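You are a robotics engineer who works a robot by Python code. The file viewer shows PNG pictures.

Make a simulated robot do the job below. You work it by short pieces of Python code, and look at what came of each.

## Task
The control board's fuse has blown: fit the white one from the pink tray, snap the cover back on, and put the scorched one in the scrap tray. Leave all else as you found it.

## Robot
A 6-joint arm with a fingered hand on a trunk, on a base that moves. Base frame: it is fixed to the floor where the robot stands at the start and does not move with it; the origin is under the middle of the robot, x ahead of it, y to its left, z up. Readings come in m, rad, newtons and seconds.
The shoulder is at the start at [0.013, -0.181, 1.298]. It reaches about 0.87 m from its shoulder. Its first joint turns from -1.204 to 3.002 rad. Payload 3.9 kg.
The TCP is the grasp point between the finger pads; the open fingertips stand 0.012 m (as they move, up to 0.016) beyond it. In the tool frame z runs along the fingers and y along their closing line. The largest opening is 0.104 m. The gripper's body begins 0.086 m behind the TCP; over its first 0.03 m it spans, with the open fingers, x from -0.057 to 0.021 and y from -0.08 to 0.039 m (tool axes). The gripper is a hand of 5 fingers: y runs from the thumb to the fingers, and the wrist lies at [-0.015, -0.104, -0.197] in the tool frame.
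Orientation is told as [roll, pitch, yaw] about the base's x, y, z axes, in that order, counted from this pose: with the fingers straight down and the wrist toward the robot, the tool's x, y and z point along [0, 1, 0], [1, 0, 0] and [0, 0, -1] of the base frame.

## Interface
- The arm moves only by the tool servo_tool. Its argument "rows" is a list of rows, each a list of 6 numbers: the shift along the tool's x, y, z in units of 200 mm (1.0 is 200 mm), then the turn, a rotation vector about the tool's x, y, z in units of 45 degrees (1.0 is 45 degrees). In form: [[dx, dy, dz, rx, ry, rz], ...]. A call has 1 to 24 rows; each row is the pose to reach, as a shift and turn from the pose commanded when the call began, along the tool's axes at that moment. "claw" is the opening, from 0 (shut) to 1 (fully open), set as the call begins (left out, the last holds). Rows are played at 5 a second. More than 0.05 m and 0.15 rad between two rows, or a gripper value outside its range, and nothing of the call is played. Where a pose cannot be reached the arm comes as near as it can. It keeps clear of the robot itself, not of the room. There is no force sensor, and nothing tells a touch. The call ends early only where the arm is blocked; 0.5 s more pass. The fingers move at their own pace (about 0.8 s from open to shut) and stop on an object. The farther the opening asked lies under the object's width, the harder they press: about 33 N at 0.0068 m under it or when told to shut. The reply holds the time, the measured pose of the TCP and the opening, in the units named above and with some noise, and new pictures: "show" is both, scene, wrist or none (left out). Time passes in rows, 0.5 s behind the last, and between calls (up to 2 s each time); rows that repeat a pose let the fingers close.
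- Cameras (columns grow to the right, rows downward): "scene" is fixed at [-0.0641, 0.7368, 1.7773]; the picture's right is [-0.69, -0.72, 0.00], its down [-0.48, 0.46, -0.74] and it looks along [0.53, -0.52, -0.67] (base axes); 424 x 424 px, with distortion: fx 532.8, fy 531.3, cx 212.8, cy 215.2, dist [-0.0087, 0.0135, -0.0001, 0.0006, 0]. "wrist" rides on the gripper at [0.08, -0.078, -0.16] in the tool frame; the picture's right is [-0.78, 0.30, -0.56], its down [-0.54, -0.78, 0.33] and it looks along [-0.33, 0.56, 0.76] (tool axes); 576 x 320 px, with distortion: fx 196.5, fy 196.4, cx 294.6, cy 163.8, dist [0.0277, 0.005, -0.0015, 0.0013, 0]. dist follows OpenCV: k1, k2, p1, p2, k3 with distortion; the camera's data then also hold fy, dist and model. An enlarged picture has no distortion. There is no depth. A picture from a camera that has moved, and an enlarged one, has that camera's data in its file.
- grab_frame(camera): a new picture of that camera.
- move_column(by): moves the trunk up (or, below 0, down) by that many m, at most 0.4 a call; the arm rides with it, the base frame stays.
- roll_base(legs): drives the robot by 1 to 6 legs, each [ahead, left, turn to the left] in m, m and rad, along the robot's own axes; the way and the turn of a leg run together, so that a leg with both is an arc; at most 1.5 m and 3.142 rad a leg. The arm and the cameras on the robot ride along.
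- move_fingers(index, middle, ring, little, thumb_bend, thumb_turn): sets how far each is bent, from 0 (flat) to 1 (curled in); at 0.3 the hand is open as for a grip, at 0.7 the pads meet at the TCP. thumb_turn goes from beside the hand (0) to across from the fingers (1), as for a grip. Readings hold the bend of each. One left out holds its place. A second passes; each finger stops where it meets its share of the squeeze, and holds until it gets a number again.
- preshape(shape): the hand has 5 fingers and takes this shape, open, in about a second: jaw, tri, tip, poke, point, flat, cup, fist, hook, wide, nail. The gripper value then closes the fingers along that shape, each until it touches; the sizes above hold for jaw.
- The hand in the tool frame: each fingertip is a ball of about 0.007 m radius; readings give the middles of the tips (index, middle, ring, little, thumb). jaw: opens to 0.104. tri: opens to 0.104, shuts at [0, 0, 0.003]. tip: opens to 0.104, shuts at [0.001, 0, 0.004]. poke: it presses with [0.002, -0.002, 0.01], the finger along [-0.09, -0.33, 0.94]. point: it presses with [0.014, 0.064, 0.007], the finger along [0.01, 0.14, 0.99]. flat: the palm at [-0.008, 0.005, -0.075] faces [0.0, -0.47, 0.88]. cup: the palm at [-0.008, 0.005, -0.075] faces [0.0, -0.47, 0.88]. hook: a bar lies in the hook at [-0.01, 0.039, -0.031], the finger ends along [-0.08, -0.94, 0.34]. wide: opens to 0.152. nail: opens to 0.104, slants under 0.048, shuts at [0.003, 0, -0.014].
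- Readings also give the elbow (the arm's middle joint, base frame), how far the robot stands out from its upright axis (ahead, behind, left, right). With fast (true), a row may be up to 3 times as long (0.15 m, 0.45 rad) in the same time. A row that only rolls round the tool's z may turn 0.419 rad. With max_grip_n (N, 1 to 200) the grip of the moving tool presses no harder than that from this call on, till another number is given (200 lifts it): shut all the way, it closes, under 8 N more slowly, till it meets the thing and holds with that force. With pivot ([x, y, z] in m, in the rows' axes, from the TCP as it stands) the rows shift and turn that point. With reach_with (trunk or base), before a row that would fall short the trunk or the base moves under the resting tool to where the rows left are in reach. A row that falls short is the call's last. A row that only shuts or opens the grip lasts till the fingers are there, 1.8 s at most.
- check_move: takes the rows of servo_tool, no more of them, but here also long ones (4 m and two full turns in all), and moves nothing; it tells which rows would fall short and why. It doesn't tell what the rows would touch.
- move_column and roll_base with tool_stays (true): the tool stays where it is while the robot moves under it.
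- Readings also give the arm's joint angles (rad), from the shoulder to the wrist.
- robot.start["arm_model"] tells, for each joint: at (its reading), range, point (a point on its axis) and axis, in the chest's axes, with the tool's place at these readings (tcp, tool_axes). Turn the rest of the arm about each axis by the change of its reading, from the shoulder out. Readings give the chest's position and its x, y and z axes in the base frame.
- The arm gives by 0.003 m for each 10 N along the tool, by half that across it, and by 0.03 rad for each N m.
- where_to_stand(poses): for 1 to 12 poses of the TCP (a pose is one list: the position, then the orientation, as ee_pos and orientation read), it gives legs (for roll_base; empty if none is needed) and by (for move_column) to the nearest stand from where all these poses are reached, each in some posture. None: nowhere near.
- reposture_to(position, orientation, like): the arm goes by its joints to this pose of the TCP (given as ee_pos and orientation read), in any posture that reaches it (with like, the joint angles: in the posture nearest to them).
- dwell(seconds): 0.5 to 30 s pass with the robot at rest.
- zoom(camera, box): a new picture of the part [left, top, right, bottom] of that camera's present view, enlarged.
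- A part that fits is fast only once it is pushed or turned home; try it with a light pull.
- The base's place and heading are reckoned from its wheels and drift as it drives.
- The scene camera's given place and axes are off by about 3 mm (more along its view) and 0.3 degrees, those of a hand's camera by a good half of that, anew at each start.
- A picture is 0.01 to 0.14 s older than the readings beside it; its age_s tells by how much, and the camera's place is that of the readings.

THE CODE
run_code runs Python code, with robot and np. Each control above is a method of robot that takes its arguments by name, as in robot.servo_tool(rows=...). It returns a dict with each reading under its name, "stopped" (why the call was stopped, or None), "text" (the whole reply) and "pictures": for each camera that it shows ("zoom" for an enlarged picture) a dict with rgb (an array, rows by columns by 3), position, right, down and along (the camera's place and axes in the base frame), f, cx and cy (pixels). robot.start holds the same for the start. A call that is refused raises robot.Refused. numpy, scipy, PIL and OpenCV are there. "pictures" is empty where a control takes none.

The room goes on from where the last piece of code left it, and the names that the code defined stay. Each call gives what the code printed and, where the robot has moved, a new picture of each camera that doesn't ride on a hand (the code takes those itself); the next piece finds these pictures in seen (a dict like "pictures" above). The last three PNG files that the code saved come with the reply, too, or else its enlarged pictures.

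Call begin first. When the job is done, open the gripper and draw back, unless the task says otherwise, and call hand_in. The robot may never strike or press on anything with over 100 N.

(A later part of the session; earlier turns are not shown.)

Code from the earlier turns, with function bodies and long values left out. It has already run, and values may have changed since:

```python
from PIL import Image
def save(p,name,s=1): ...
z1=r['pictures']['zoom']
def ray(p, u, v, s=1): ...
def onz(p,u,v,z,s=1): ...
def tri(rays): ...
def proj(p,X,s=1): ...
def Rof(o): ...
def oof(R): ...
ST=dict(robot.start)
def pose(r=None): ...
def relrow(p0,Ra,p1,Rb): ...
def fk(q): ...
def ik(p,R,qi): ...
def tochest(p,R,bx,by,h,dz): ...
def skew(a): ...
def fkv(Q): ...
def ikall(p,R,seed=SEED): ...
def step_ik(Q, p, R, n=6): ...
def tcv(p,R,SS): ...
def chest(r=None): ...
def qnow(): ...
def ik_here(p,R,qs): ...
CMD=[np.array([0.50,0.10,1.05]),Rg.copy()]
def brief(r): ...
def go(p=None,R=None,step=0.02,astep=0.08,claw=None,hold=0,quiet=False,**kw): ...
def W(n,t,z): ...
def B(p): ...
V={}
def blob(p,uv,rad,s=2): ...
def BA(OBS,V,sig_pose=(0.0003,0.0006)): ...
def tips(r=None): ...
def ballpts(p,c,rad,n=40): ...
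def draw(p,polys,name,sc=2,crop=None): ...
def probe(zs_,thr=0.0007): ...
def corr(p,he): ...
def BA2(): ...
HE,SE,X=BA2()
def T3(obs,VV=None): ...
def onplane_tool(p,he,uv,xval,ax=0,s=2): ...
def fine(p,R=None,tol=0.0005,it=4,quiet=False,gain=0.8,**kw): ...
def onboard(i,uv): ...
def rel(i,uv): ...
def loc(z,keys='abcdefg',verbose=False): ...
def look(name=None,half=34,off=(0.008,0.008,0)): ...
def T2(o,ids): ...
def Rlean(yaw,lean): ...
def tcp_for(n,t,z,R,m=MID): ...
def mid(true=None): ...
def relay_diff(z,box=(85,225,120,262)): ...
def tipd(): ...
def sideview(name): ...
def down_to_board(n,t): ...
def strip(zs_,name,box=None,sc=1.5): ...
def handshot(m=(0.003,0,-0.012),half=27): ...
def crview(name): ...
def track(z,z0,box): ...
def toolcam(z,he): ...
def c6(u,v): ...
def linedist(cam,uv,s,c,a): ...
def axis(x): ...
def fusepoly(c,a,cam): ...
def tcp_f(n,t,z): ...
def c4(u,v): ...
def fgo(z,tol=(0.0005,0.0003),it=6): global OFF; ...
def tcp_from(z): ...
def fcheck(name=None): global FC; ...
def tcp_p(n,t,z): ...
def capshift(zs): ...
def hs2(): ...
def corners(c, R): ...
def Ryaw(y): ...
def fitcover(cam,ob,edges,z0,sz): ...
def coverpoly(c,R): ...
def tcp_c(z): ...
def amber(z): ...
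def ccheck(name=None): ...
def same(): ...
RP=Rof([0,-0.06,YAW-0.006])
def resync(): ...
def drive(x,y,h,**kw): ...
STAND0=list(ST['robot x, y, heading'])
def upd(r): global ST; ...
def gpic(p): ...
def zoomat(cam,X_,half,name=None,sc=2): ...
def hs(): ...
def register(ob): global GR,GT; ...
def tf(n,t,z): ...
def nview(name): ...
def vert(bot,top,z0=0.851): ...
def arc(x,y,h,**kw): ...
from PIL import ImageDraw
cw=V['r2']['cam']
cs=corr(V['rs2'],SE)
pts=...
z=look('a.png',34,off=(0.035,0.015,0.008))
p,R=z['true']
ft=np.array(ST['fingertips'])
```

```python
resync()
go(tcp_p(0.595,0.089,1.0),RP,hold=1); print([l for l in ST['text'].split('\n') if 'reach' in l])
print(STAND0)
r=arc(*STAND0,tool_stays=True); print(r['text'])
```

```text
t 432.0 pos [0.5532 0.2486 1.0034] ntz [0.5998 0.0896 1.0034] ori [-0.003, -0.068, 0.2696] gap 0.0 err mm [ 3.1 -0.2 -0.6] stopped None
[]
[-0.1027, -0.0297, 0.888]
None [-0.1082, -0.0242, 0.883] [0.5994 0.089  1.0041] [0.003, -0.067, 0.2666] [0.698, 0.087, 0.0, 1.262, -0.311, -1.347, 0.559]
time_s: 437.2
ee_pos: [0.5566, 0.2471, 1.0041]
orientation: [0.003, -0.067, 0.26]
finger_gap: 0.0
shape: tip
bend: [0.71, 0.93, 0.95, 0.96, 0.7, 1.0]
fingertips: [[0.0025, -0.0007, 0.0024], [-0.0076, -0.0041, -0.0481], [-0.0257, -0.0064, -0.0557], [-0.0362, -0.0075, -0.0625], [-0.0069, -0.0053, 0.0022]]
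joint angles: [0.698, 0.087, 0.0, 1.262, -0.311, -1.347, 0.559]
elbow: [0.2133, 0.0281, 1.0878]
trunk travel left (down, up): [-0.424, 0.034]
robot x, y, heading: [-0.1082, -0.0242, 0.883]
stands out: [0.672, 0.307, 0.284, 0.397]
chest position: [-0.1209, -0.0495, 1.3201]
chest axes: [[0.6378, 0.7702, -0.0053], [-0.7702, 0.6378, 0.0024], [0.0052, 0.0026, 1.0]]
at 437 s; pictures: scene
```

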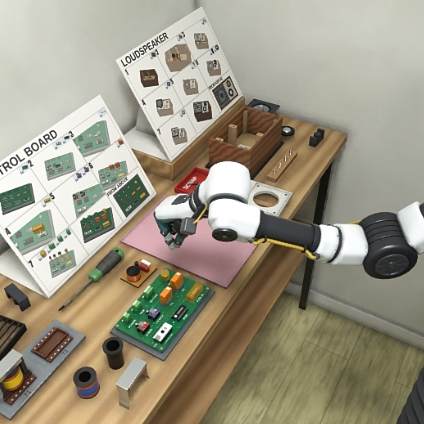

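```python
ft=np.array(ST['fingertips']); PM=(ft[0]+ft[4])/2
go(tcp_p(0.592,0.087,0.96),RP,hold=2); print([l for l in ST['text'].split('\n') if 'reach' in l])
z=zoomat('wrist',W(0.575,0.10,0.875),45); V['r4']=z
pc=corr(z,HE)
im=Image.fromarray(z['rgb']).resize((1152,640),Image.LANCZOS); d=ImageDraw.Draw(im)
for k in 'abcdefgs':
    u,v=proj(pc,X[k],2); d.ellipse([u-4,v-4,u+4,v+4],outline='red'); d.text((u+6,v-6),k,fill='red')
im.save('a.png')
```

```text
t 440.9 pos [0.5484 0.246  0.9642] ntz [0.5945 0.0884 0.9642] ori [-0.001, -0.063, 0.2666] gap 0.0 err mm [-0.4 -0.8  1.8] stopped None
[]
at 441 s; pictures: scene, a.png
```

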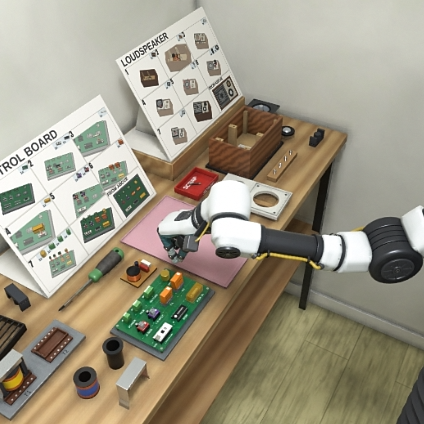

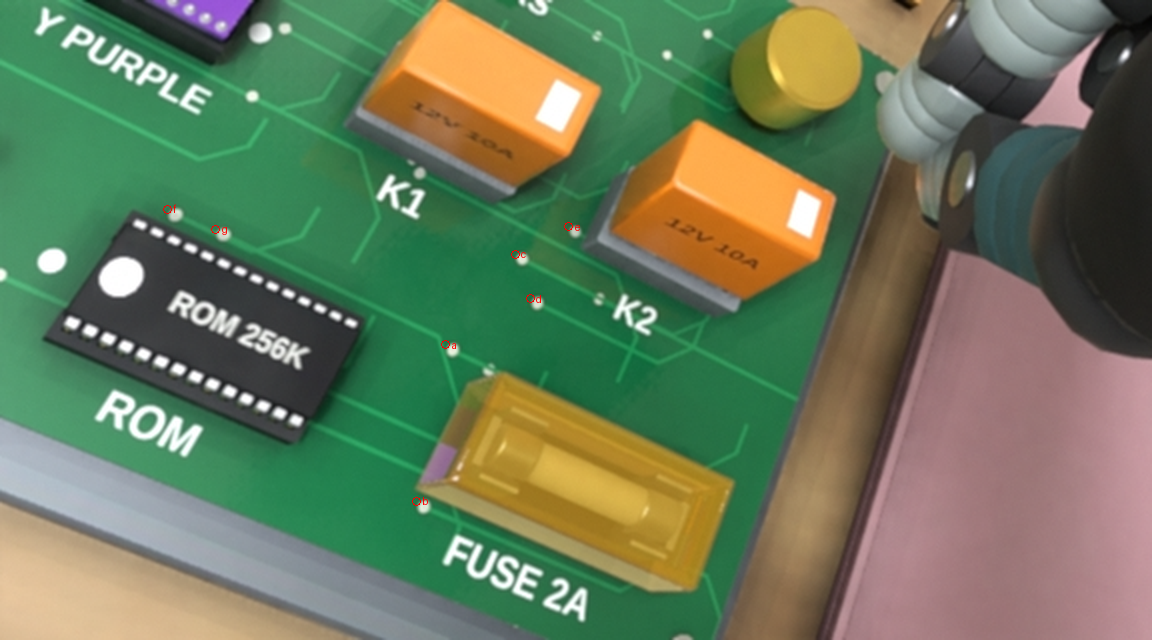

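```python
register({'r4':dict(a=(452,350),b=(423.5,506),c=(522,258.5),d=(537,303),e=(575,231),f=(175,214.5),g=(223.5,234.5))})
def short(): 
    l=[l for l in ST['text'].split('\n') if 'reach' in l]
    if l: print(l)
    return bool(l)
go(tcp_p(0.5935,0.0895,0.935),RP,step=0.01,hold=1); short()
go(tcp_p(0.5935,0.0895,0.921),RP,step=0.005,hold=2); short()
z=look('a.png',34,off=(0.035,0.015,0.008)); V['r5']=z
p,R=z['true']; ft=np.array(ST['fingertips']); print([B(p+R@f).round(4) for f in ft]); print(mid())
s=zoomat('scene',W(0.595,0.105,0.89),22,'b.png')
```

```text
[-0.1995 -1.3443  0.0014] 0.000246200477415374 [ 0.2 -0.1  0.   0.1 -0.   0.1 -0.   0.  -0.1  0.   0.1  0.  -0.1 -0.1  0. ]
t 443.9 pos [0.5504 0.2486 0.9371] ntz [0.5972 0.0904 0.9371] ori [-0.003, -0.058, 0.2643] gap 0.0 err mm [ 0.8 -1.3 -0.3] stopped None
t 445.1 pos [0.55   0.2484 0.9227] ntz [0.5967 0.0903 0.9227] ori [-0.003, -0.058, 0.2643] gap 0.0 err mm [ 0.3 -1.4 -0.7] stopped None
  dots acde cost 5.6 true [0.5981 0.0884 0.9227] true-read mm [-0.35 -1.05  0.49] rot [-0.5 -0.   0.6]
[array([0.5975, 0.0909, 0.9203]), array([0.591 , 0.0809, 0.9705]), array([0.5882, 0.0629, 0.9779]), array([0.5866, 0.0524, 0.9847]), array([0.5929, 0.0816, 0.9202])]
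[0.5938 0.0881 0.9203]
at 446 s; pictures: scene, a.png, b.png
```

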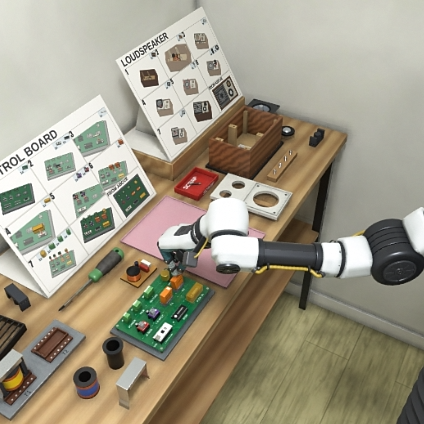

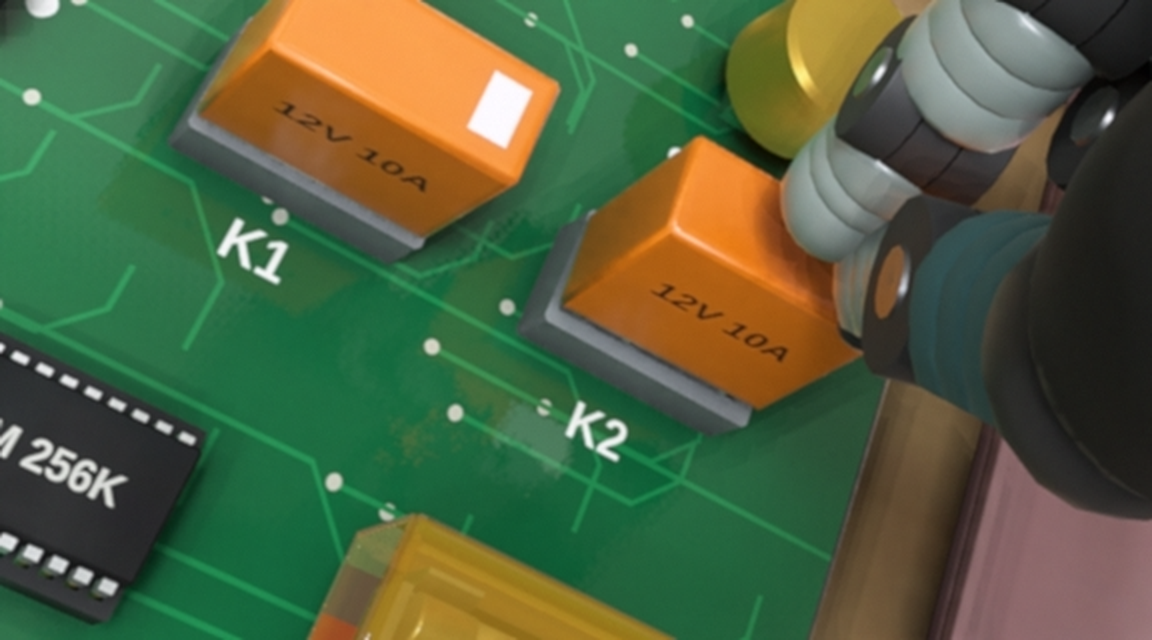

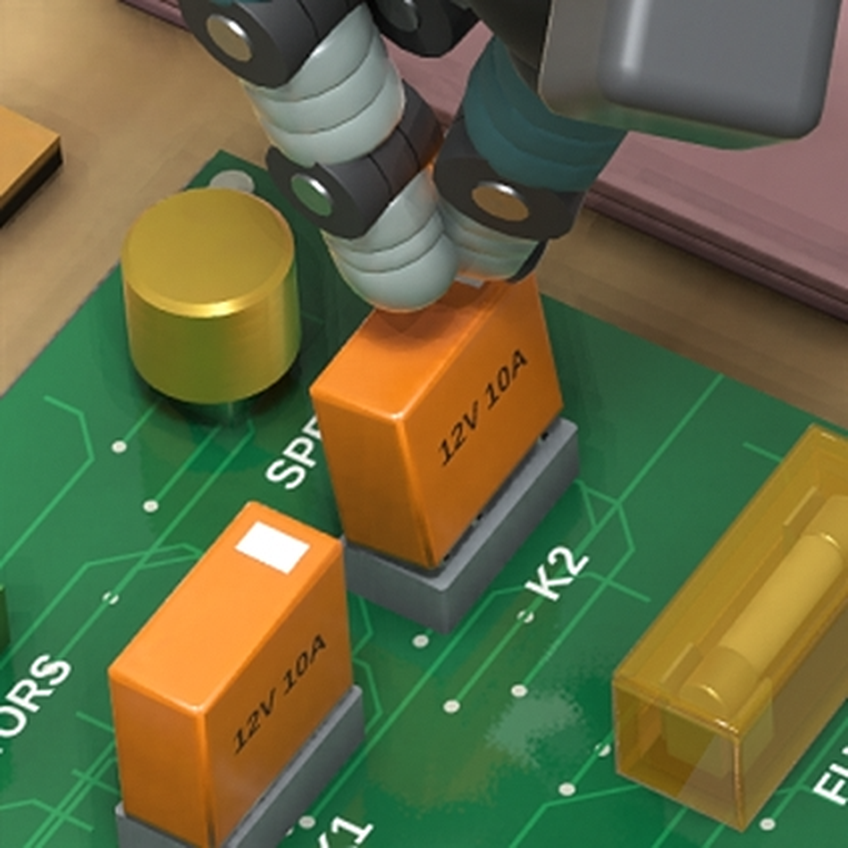

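```python
zs=[]
for n_,z_ in [(0.5922,0.917),(0.5918,0.915),(0.591,0.913),(0.590,0.911)]:
    go(tcp_p(n_,0.0915,z_),RP,step=0.002,hold=1,quiet=True); short()
    print(n_,z_,mid().round(4),ST['fingertips'][0],ST['fingertips'][4])
    zs.append(zoomat('scene',W(0.595,0.105,0.89),22))
strip(zs,'b.png',None,1.4)
z=look('a.png',34,off=(0.035,0.015,0.008))
```

```text
0.5922 0.917 [0.5918 0.0895 0.9162] [0.0025, -0.0007, 0.0024] [-0.0069, -0.0053, 0.0022]
0.5918 0.915 [0.5926 0.0897 0.9154] [0.0025, -0.0007, 0.0024] [-0.0069, -0.0053, 0.0022]
0.591 0.913 [0.5917 0.0893 0.9138] [0.0013, -0.0001, 0.0031] [-0.0075, -0.0041, 0.0021]
0.59 0.911 [0.5912 0.0894 0.9138] [0.0013, -0.0001, 0.0031] [-0.0075, -0.0041, 0.0021]
  dots acde cost 2.9 true [0.5939 0.0914 0.9166] true-read mm [-0.48 -0.69  0.14] rot [-0.3  0.1  0.3]
at 451 s; pictures: scene, b.png, a.png
```

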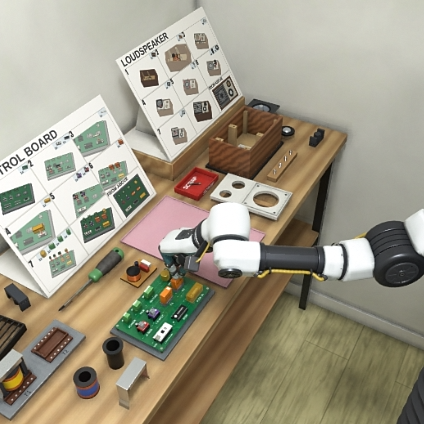

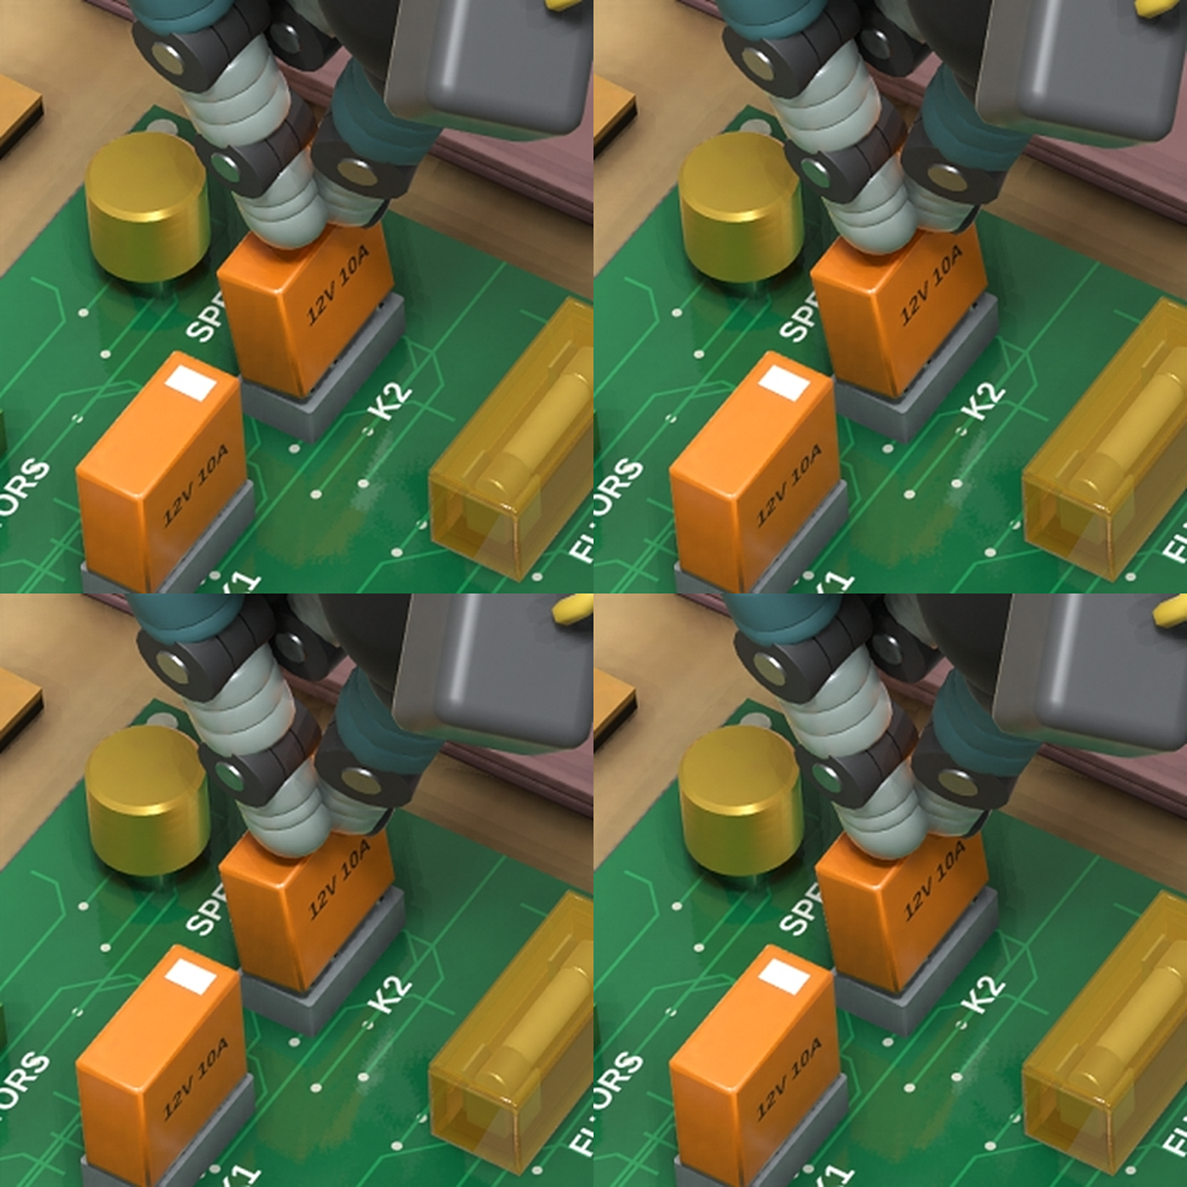

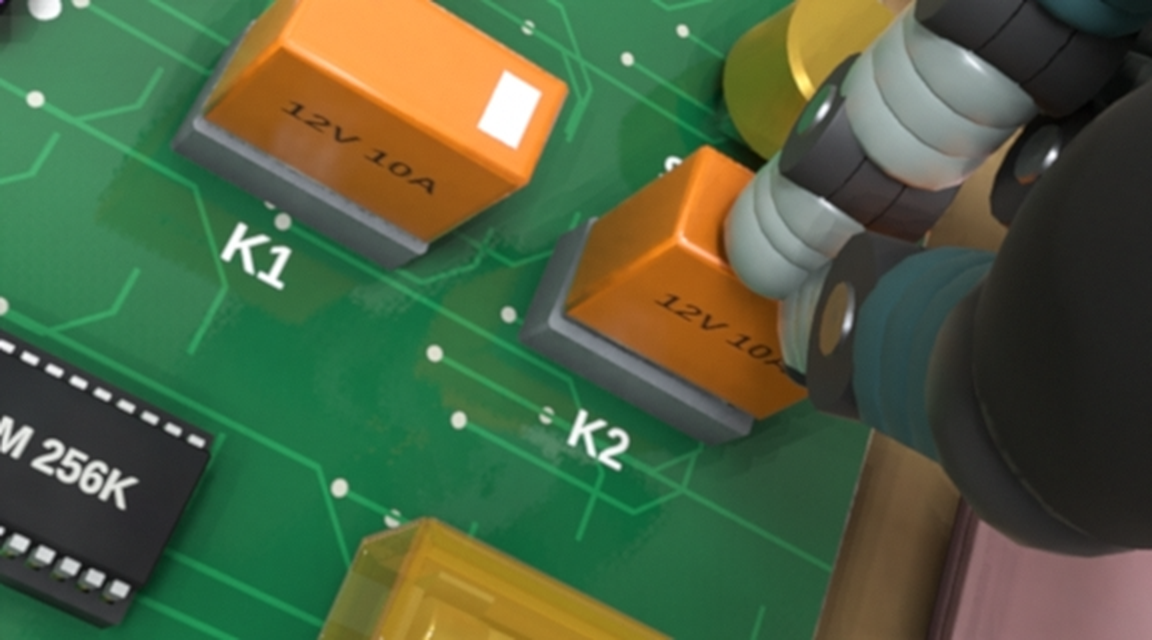

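```python
zs=[]
for n_,z_ in [(0.589,0.9095),(0.588,0.908)]:
    go(tcp_p(n_,0.0915,z_),RP,step=0.002,hold=1,quiet=True); short()
    print(n_,z_,mid().round(4),ST['fingertips'][0],ST['fingertips'][4])
    zs.append(zoomat('scene',W(0.595,0.105,0.89),22))
strip(zs,'b.png',None,1.6)
z=look('a.png',34,off=(0.035,0.015,0.008))
```

```text
0.589 0.9095 [0.5911 0.0898 0.9129] [0.0013, -0.0001, 0.0031] [-0.0075, -0.0041, 0.0021]
0.588 0.908 [0.5905 0.0921 0.9133] [0.0042, -0.0003, 0.0035] [-0.0075, -0.0041, 0.0021]
  dots acde cost 5.8 true [0.5928 0.0923 0.9155] true-read mm [-0.01 -1.21  0.54] rot [-0.4 -0.1  0.4]
at 452 s; pictures: scene, b.png, a.png
```

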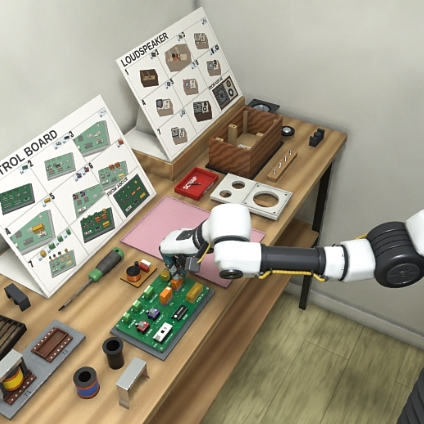

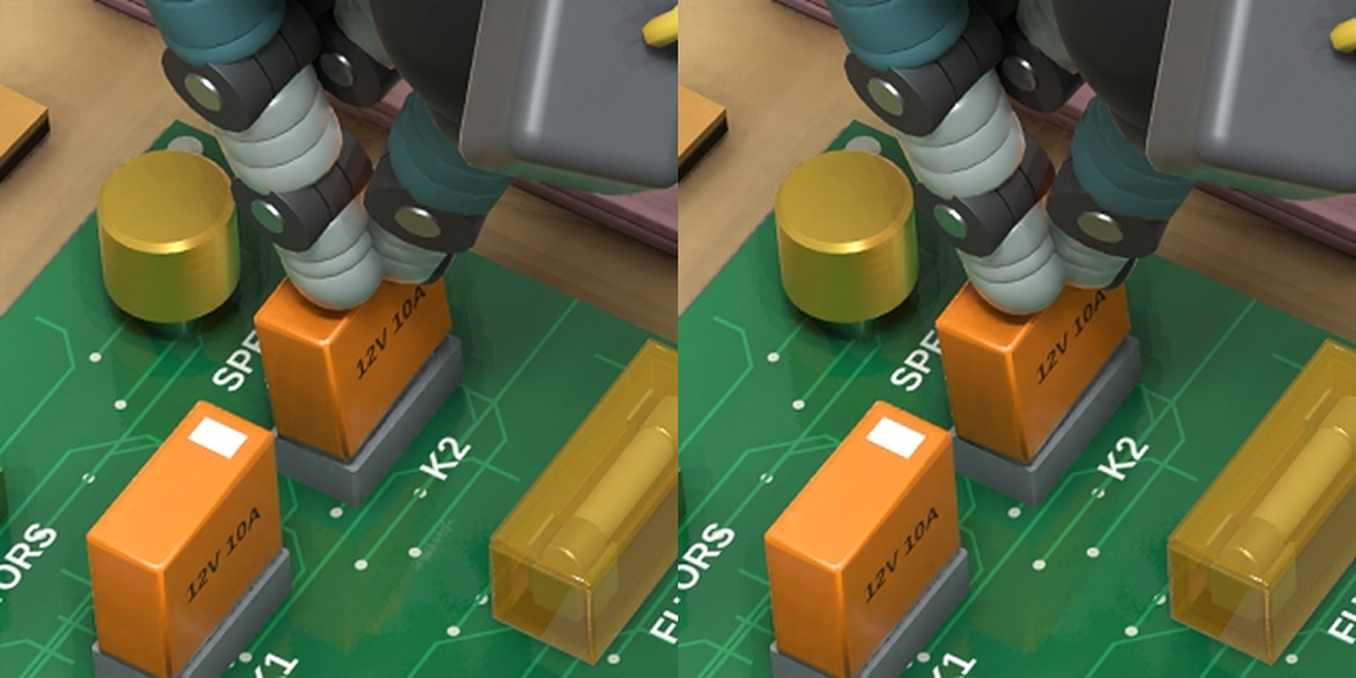

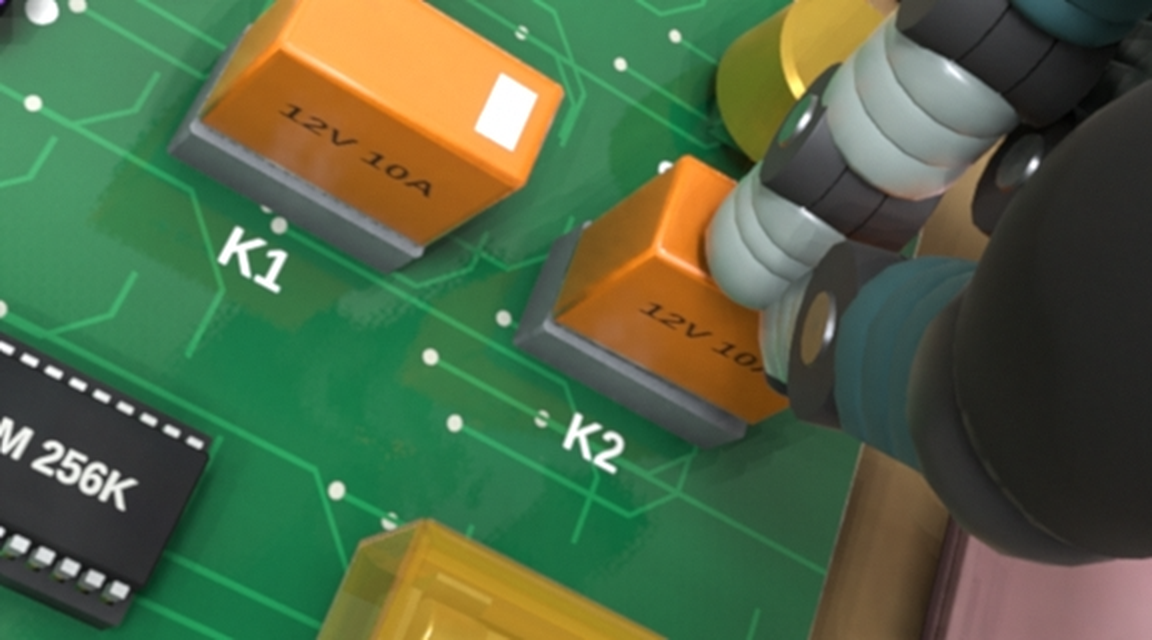

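```python
zs=[]
for n_,z_ in [(0.5865,0.9075),(0.585,0.907)]:
    go(tcp_p(n_,0.0912,z_),RP,step=0.002,hold=1,quiet=True); short()
    print(n_,z_,mid().round(4),ST['fingertips'][0],ST['fingertips'][4])
    zs.append(same())
go(tcp_p(0.588,0.0912,0.913),RP,step=0.003,hold=0,quiet=True)
go(tcp_p(0.588,0.0912,0.935),RP,step=0.008,hold=1,quiet=True)
s=same(); zs+= [z1,s]
strip(zs,'b.png',(0,0,212,260),2.6)
print(track(s,z1,(112,255,196,325)), track(s,z1,(5,5,85,150)))
s2=zoomat('scene',W(0.595,0.105,0.89),22,'a.png')
```

```text
0.5865 0.9075 [0.5874 0.0919 0.9117] [0.0042, -0.0003, 0.0035] [-0.0072, -0.0052, 0.0025]
0.585 0.907 [0.5865 0.0919 0.9124] [0.0042, -0.0003, 0.0035] [-0.0072, -0.0052, 0.0025]
(array([-0.31, -0.06]), 0.93) (array([-1.06,  1.44]), 0.84)
at 456 s; pictures: scene, b.png, a.png
```

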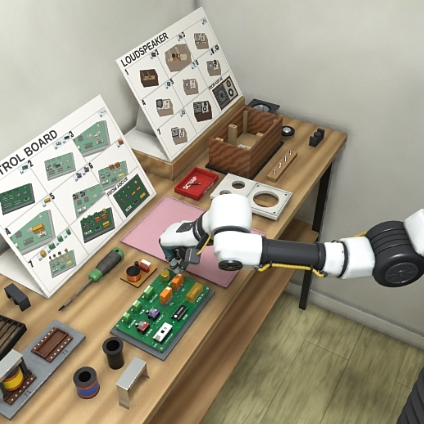

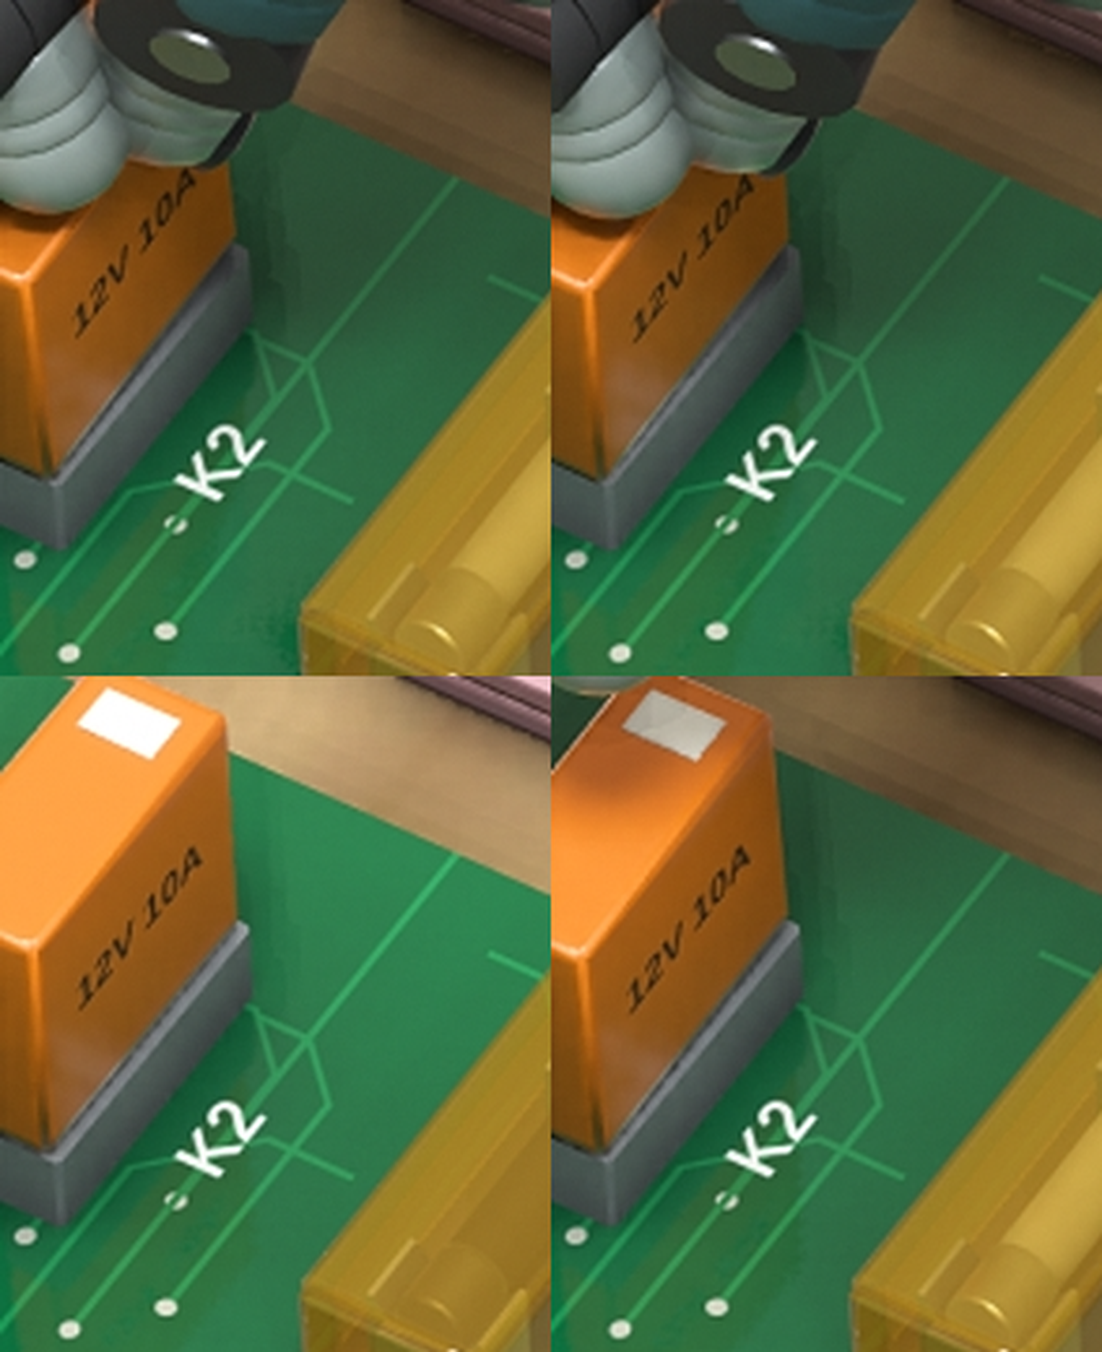

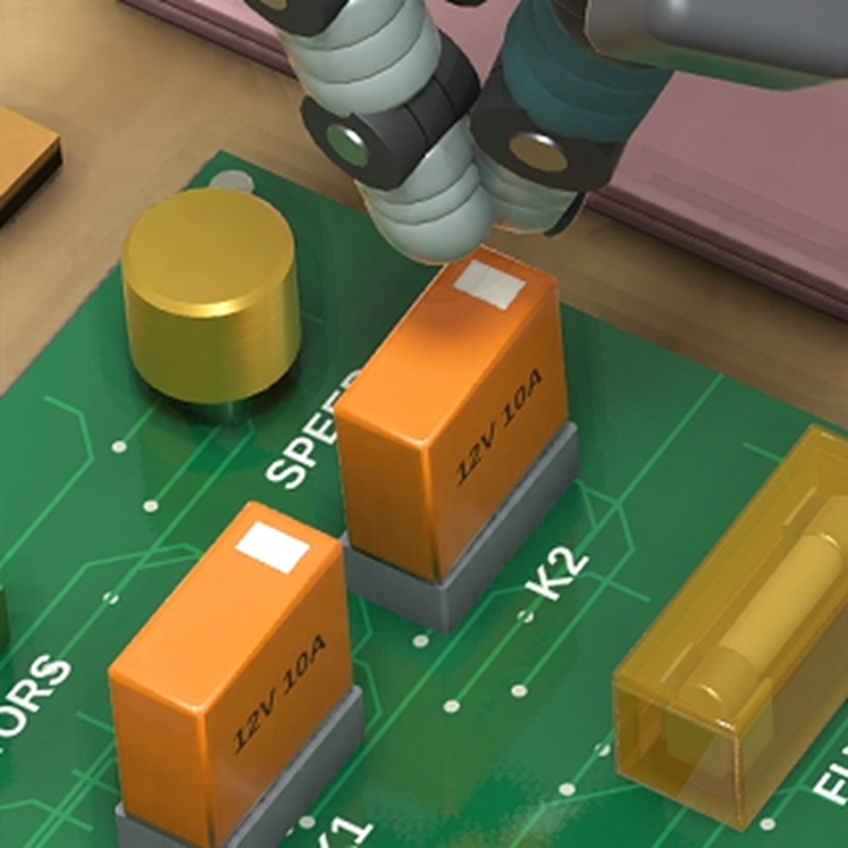

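```python
ft=np.array(ST['fingertips']); PM=(ft[0]+ft[4])/2; print(ft[0],ft[4])
go(tcp_p(0.5928,0.0908,0.919),RP,step=0.006,hold=2,quiet=True); short()
z=look(None,34,off=(0.035,0.015,0.008)); p,R=z['true']; ft=np.array(ST['fingertips']); print([B(p+R@ft[i]).round(4) for i in (0,4)])
zs=[]
for z_ in [0.915,0.913,0.911,0.9095,0.908]:
    go(tcp_p(0.5928,0.0908,z_),RP,step=0.002,hold=1,quiet=True); short()
    m=mid(); print(z_,m.round(4))
    if m[2]-z_>0.004: break
zs.append(same())
go(tcp_p(0.5928,0.0908,0.916),RP,step=0.003,quiet=True)
go(tcp_p(0.5928,0.0908,0.96),RP,step=0.012,hold=1,quiet=True)
s=same(); zs+=[zs[0],z1,s]
strip(zs,'b.png',(0,0,212,260),2.6)
print(track(s,z1,(112,255,196,325)), track(s,z1,(5,5,85,150)))
```

```text
[ 0.0021 -0.0006  0.0032] [-0.0072 -0.0052  0.0025]
  dots acde cost 3.9 true [0.5956 0.0906 0.9226] true-read mm [ 0.23 -0.97  0.31] rot [-0.4 -0.1  0.5]
[array([0.5952, 0.0927, 0.9193]), array([0.5905, 0.0834, 0.9198])]
0.915 [0.5924 0.0889 0.9158]
0.913 [0.593  0.0903 0.9168]
0.911 [0.593  0.0907 0.9148]
0.9095 [0.5945 0.0904 0.9161]
(array([-0.31, -0.06]), 0.97) (array([-0.69, -0.81]), 0.97)
at 465 s; pictures: scene, b.png
```

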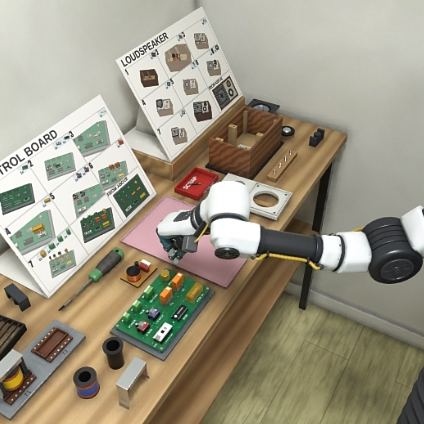

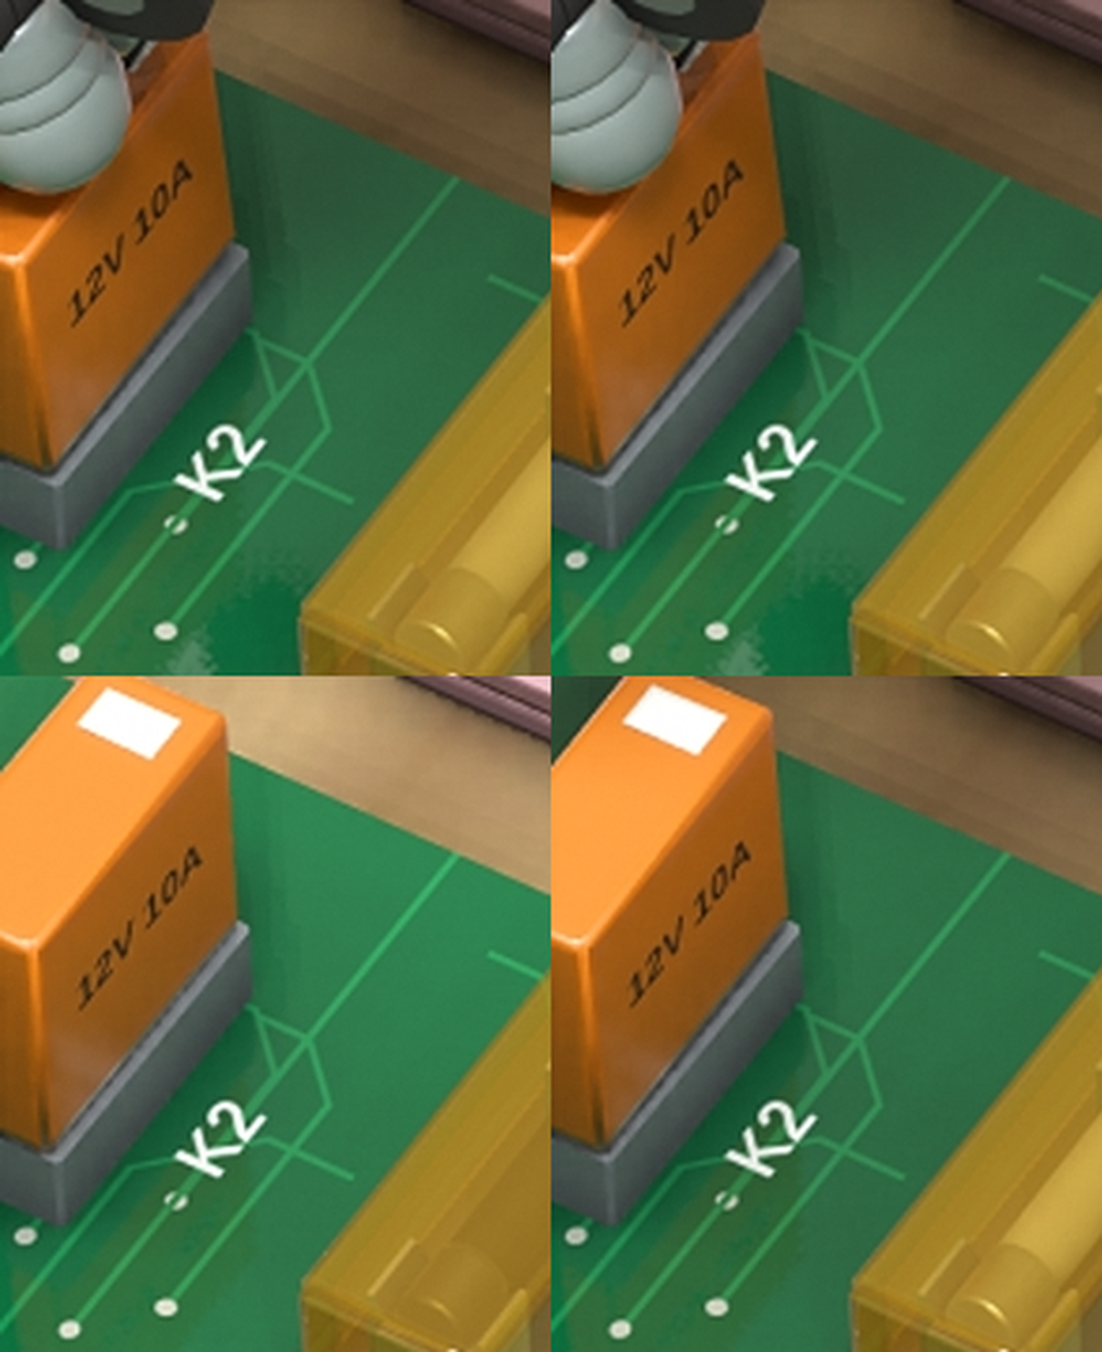

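```python
go(tcp_p(0.59,0.09,1.05),RP,step=0.025,hold=1); short()
upd(robot.preshape(shape='jaw')); go(claw=1,max_grip_n=200,hold=3,quiet=True)
wz=zoomat('wrist',W(0.58,0.13,0.875),60)
go(W(0.48,0.02,1.10),RP,step=0.025,hold=1); short()
x0,y0,h0=ST['robot x, y, heading']; print(x0,y0,h0)
s=robot.grab_frame(camera='scene')['pictures']['scene']
s0=robot.start['pictures']['scene']
strip([s0,s],'a.png',None,1.7)
save(wz,'b.png',2)
```

```text
t 468.6 pos [0.5467 0.2495 1.0557] ntz [0.5938 0.0923 1.0557] ori [-0.002, -0.06, 0.2663] gap 0.0 err mm [ 1.1 -0.3  2.7] stopped None
t 472.2 pos [0.4571 0.1494 1.1   ] ntz [0.4805 0.0202 1.1   ] ori [-0.001, -0.061, 0.2663] gap 0.1038 err mm [0.5 0.2 0. ] stopped None
-0.1082 -0.0242 0.883
at 472 s; pictures: scene, a.png, b.png
```

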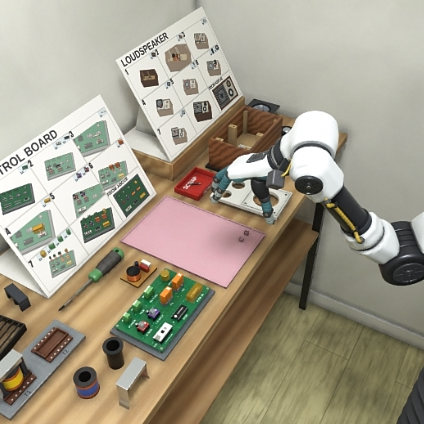

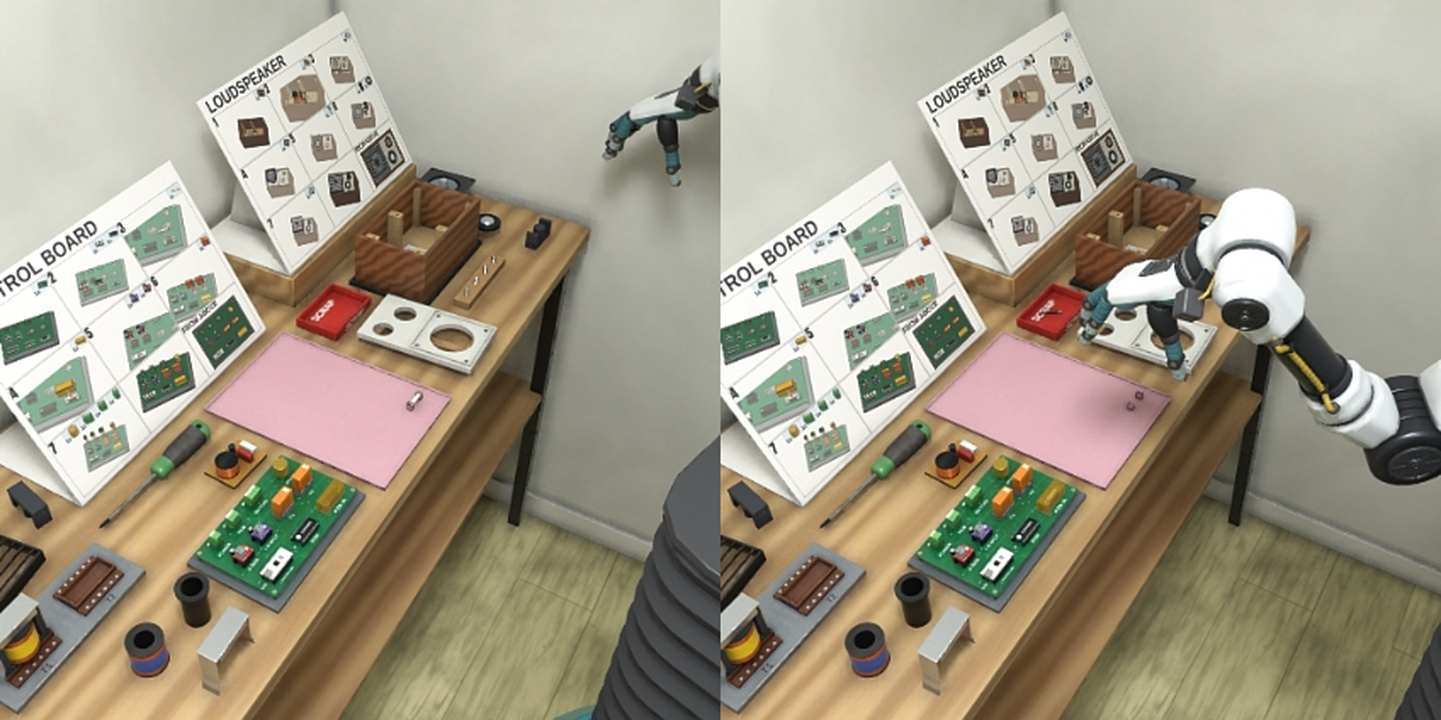

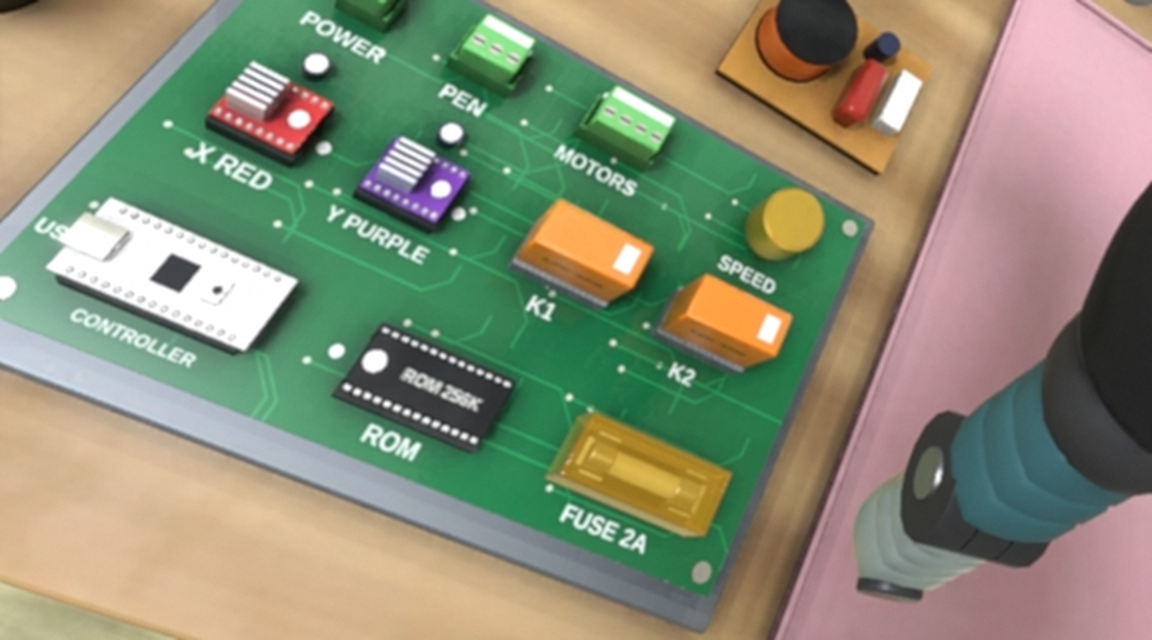

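```python
go(W(0.40,-0.06,1.20),RP,step=0.025,hold=1); short()
upd(robot.dwell(seconds=3))
s=same(); print('cover/board',track(s,z1,(112,255,196,325)),'relay',track(s,z1,(5,5,85,150)))
a=robot.zoom(camera='scene',box=[168,158,224,214])['pictures']['zoom']
b=robot.zoom(camera='scene',box=[105,255,220,370])['pictures']['zoom']
strip([z1,s,a,b],'a.png',None,1.4)
```

```text
t 473.1 pos [0.4393 0.1201 1.1281] ntz [ 0.4554 -0.0032  1.1281] ori [-0.001, -0.07, 0.2663] gap 0.1038 err mm [ 55.4  56.8 -71.9] stopped None
['out of reach, approached as far as the arm can: row 3 (row 3: joint 5 at its end (1 is at the shoulder); short by 0.023 m and 0.0 rad)']
cover/board (array([-0.19, -0.06]), 0.98) relay (array([-0.56, -1.31]), 0.99)
at 476 s; pictures: scene, a.png
```

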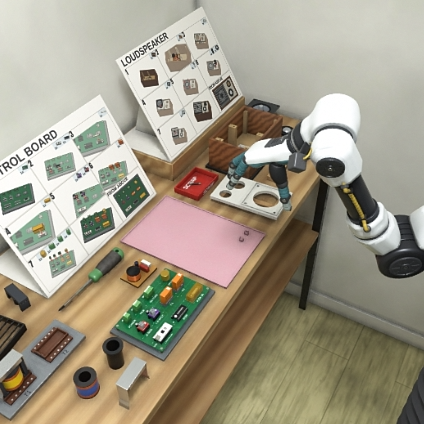

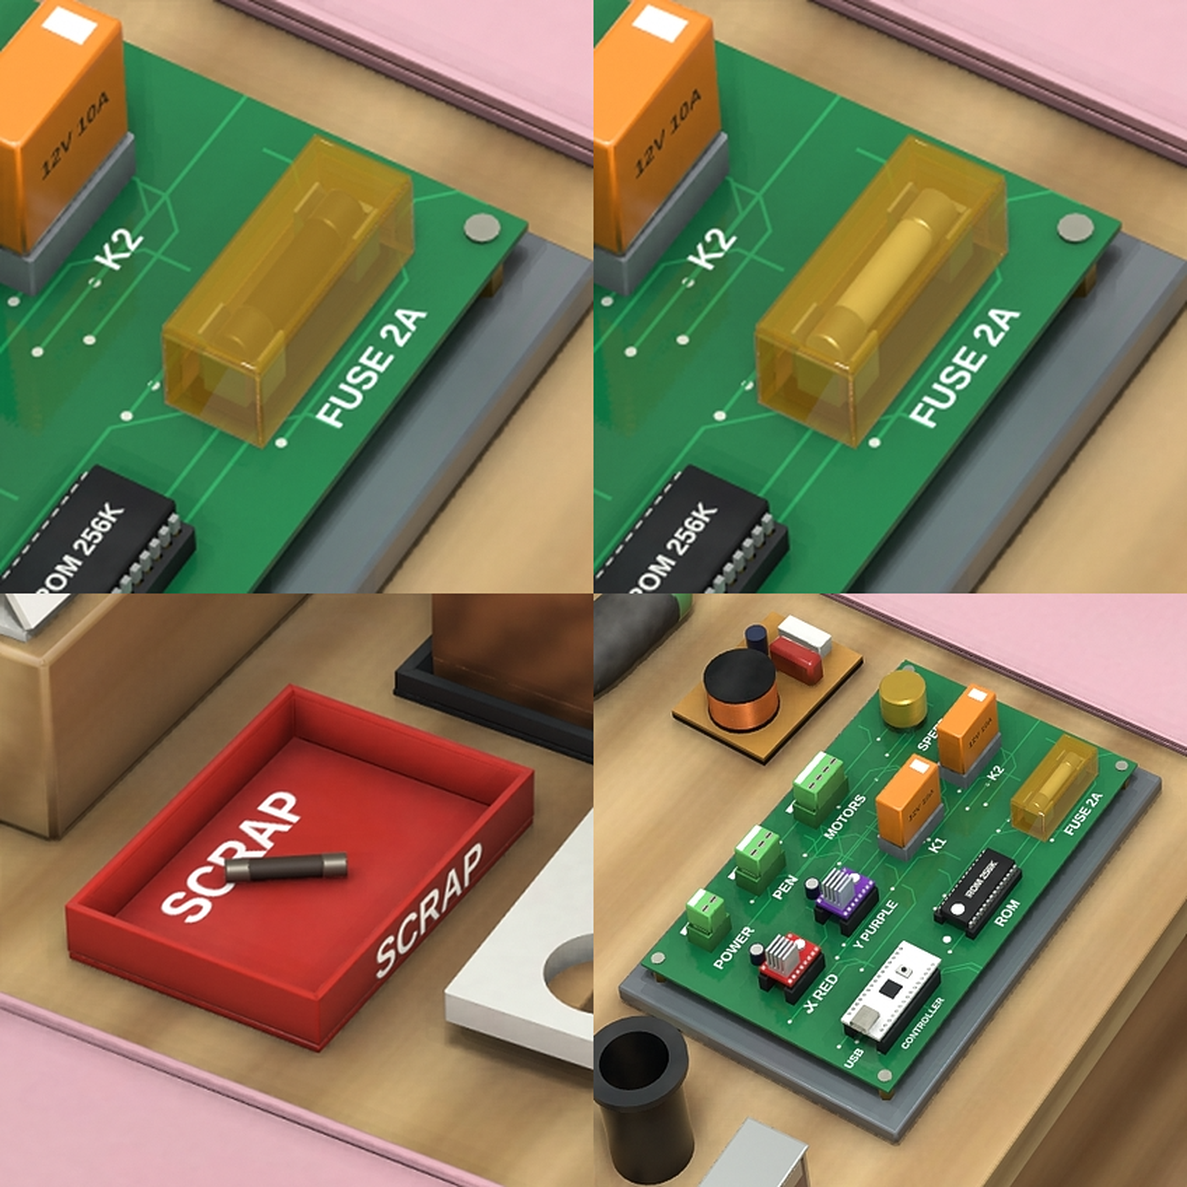

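Request:
hand_in()

```text
Handed in.
```

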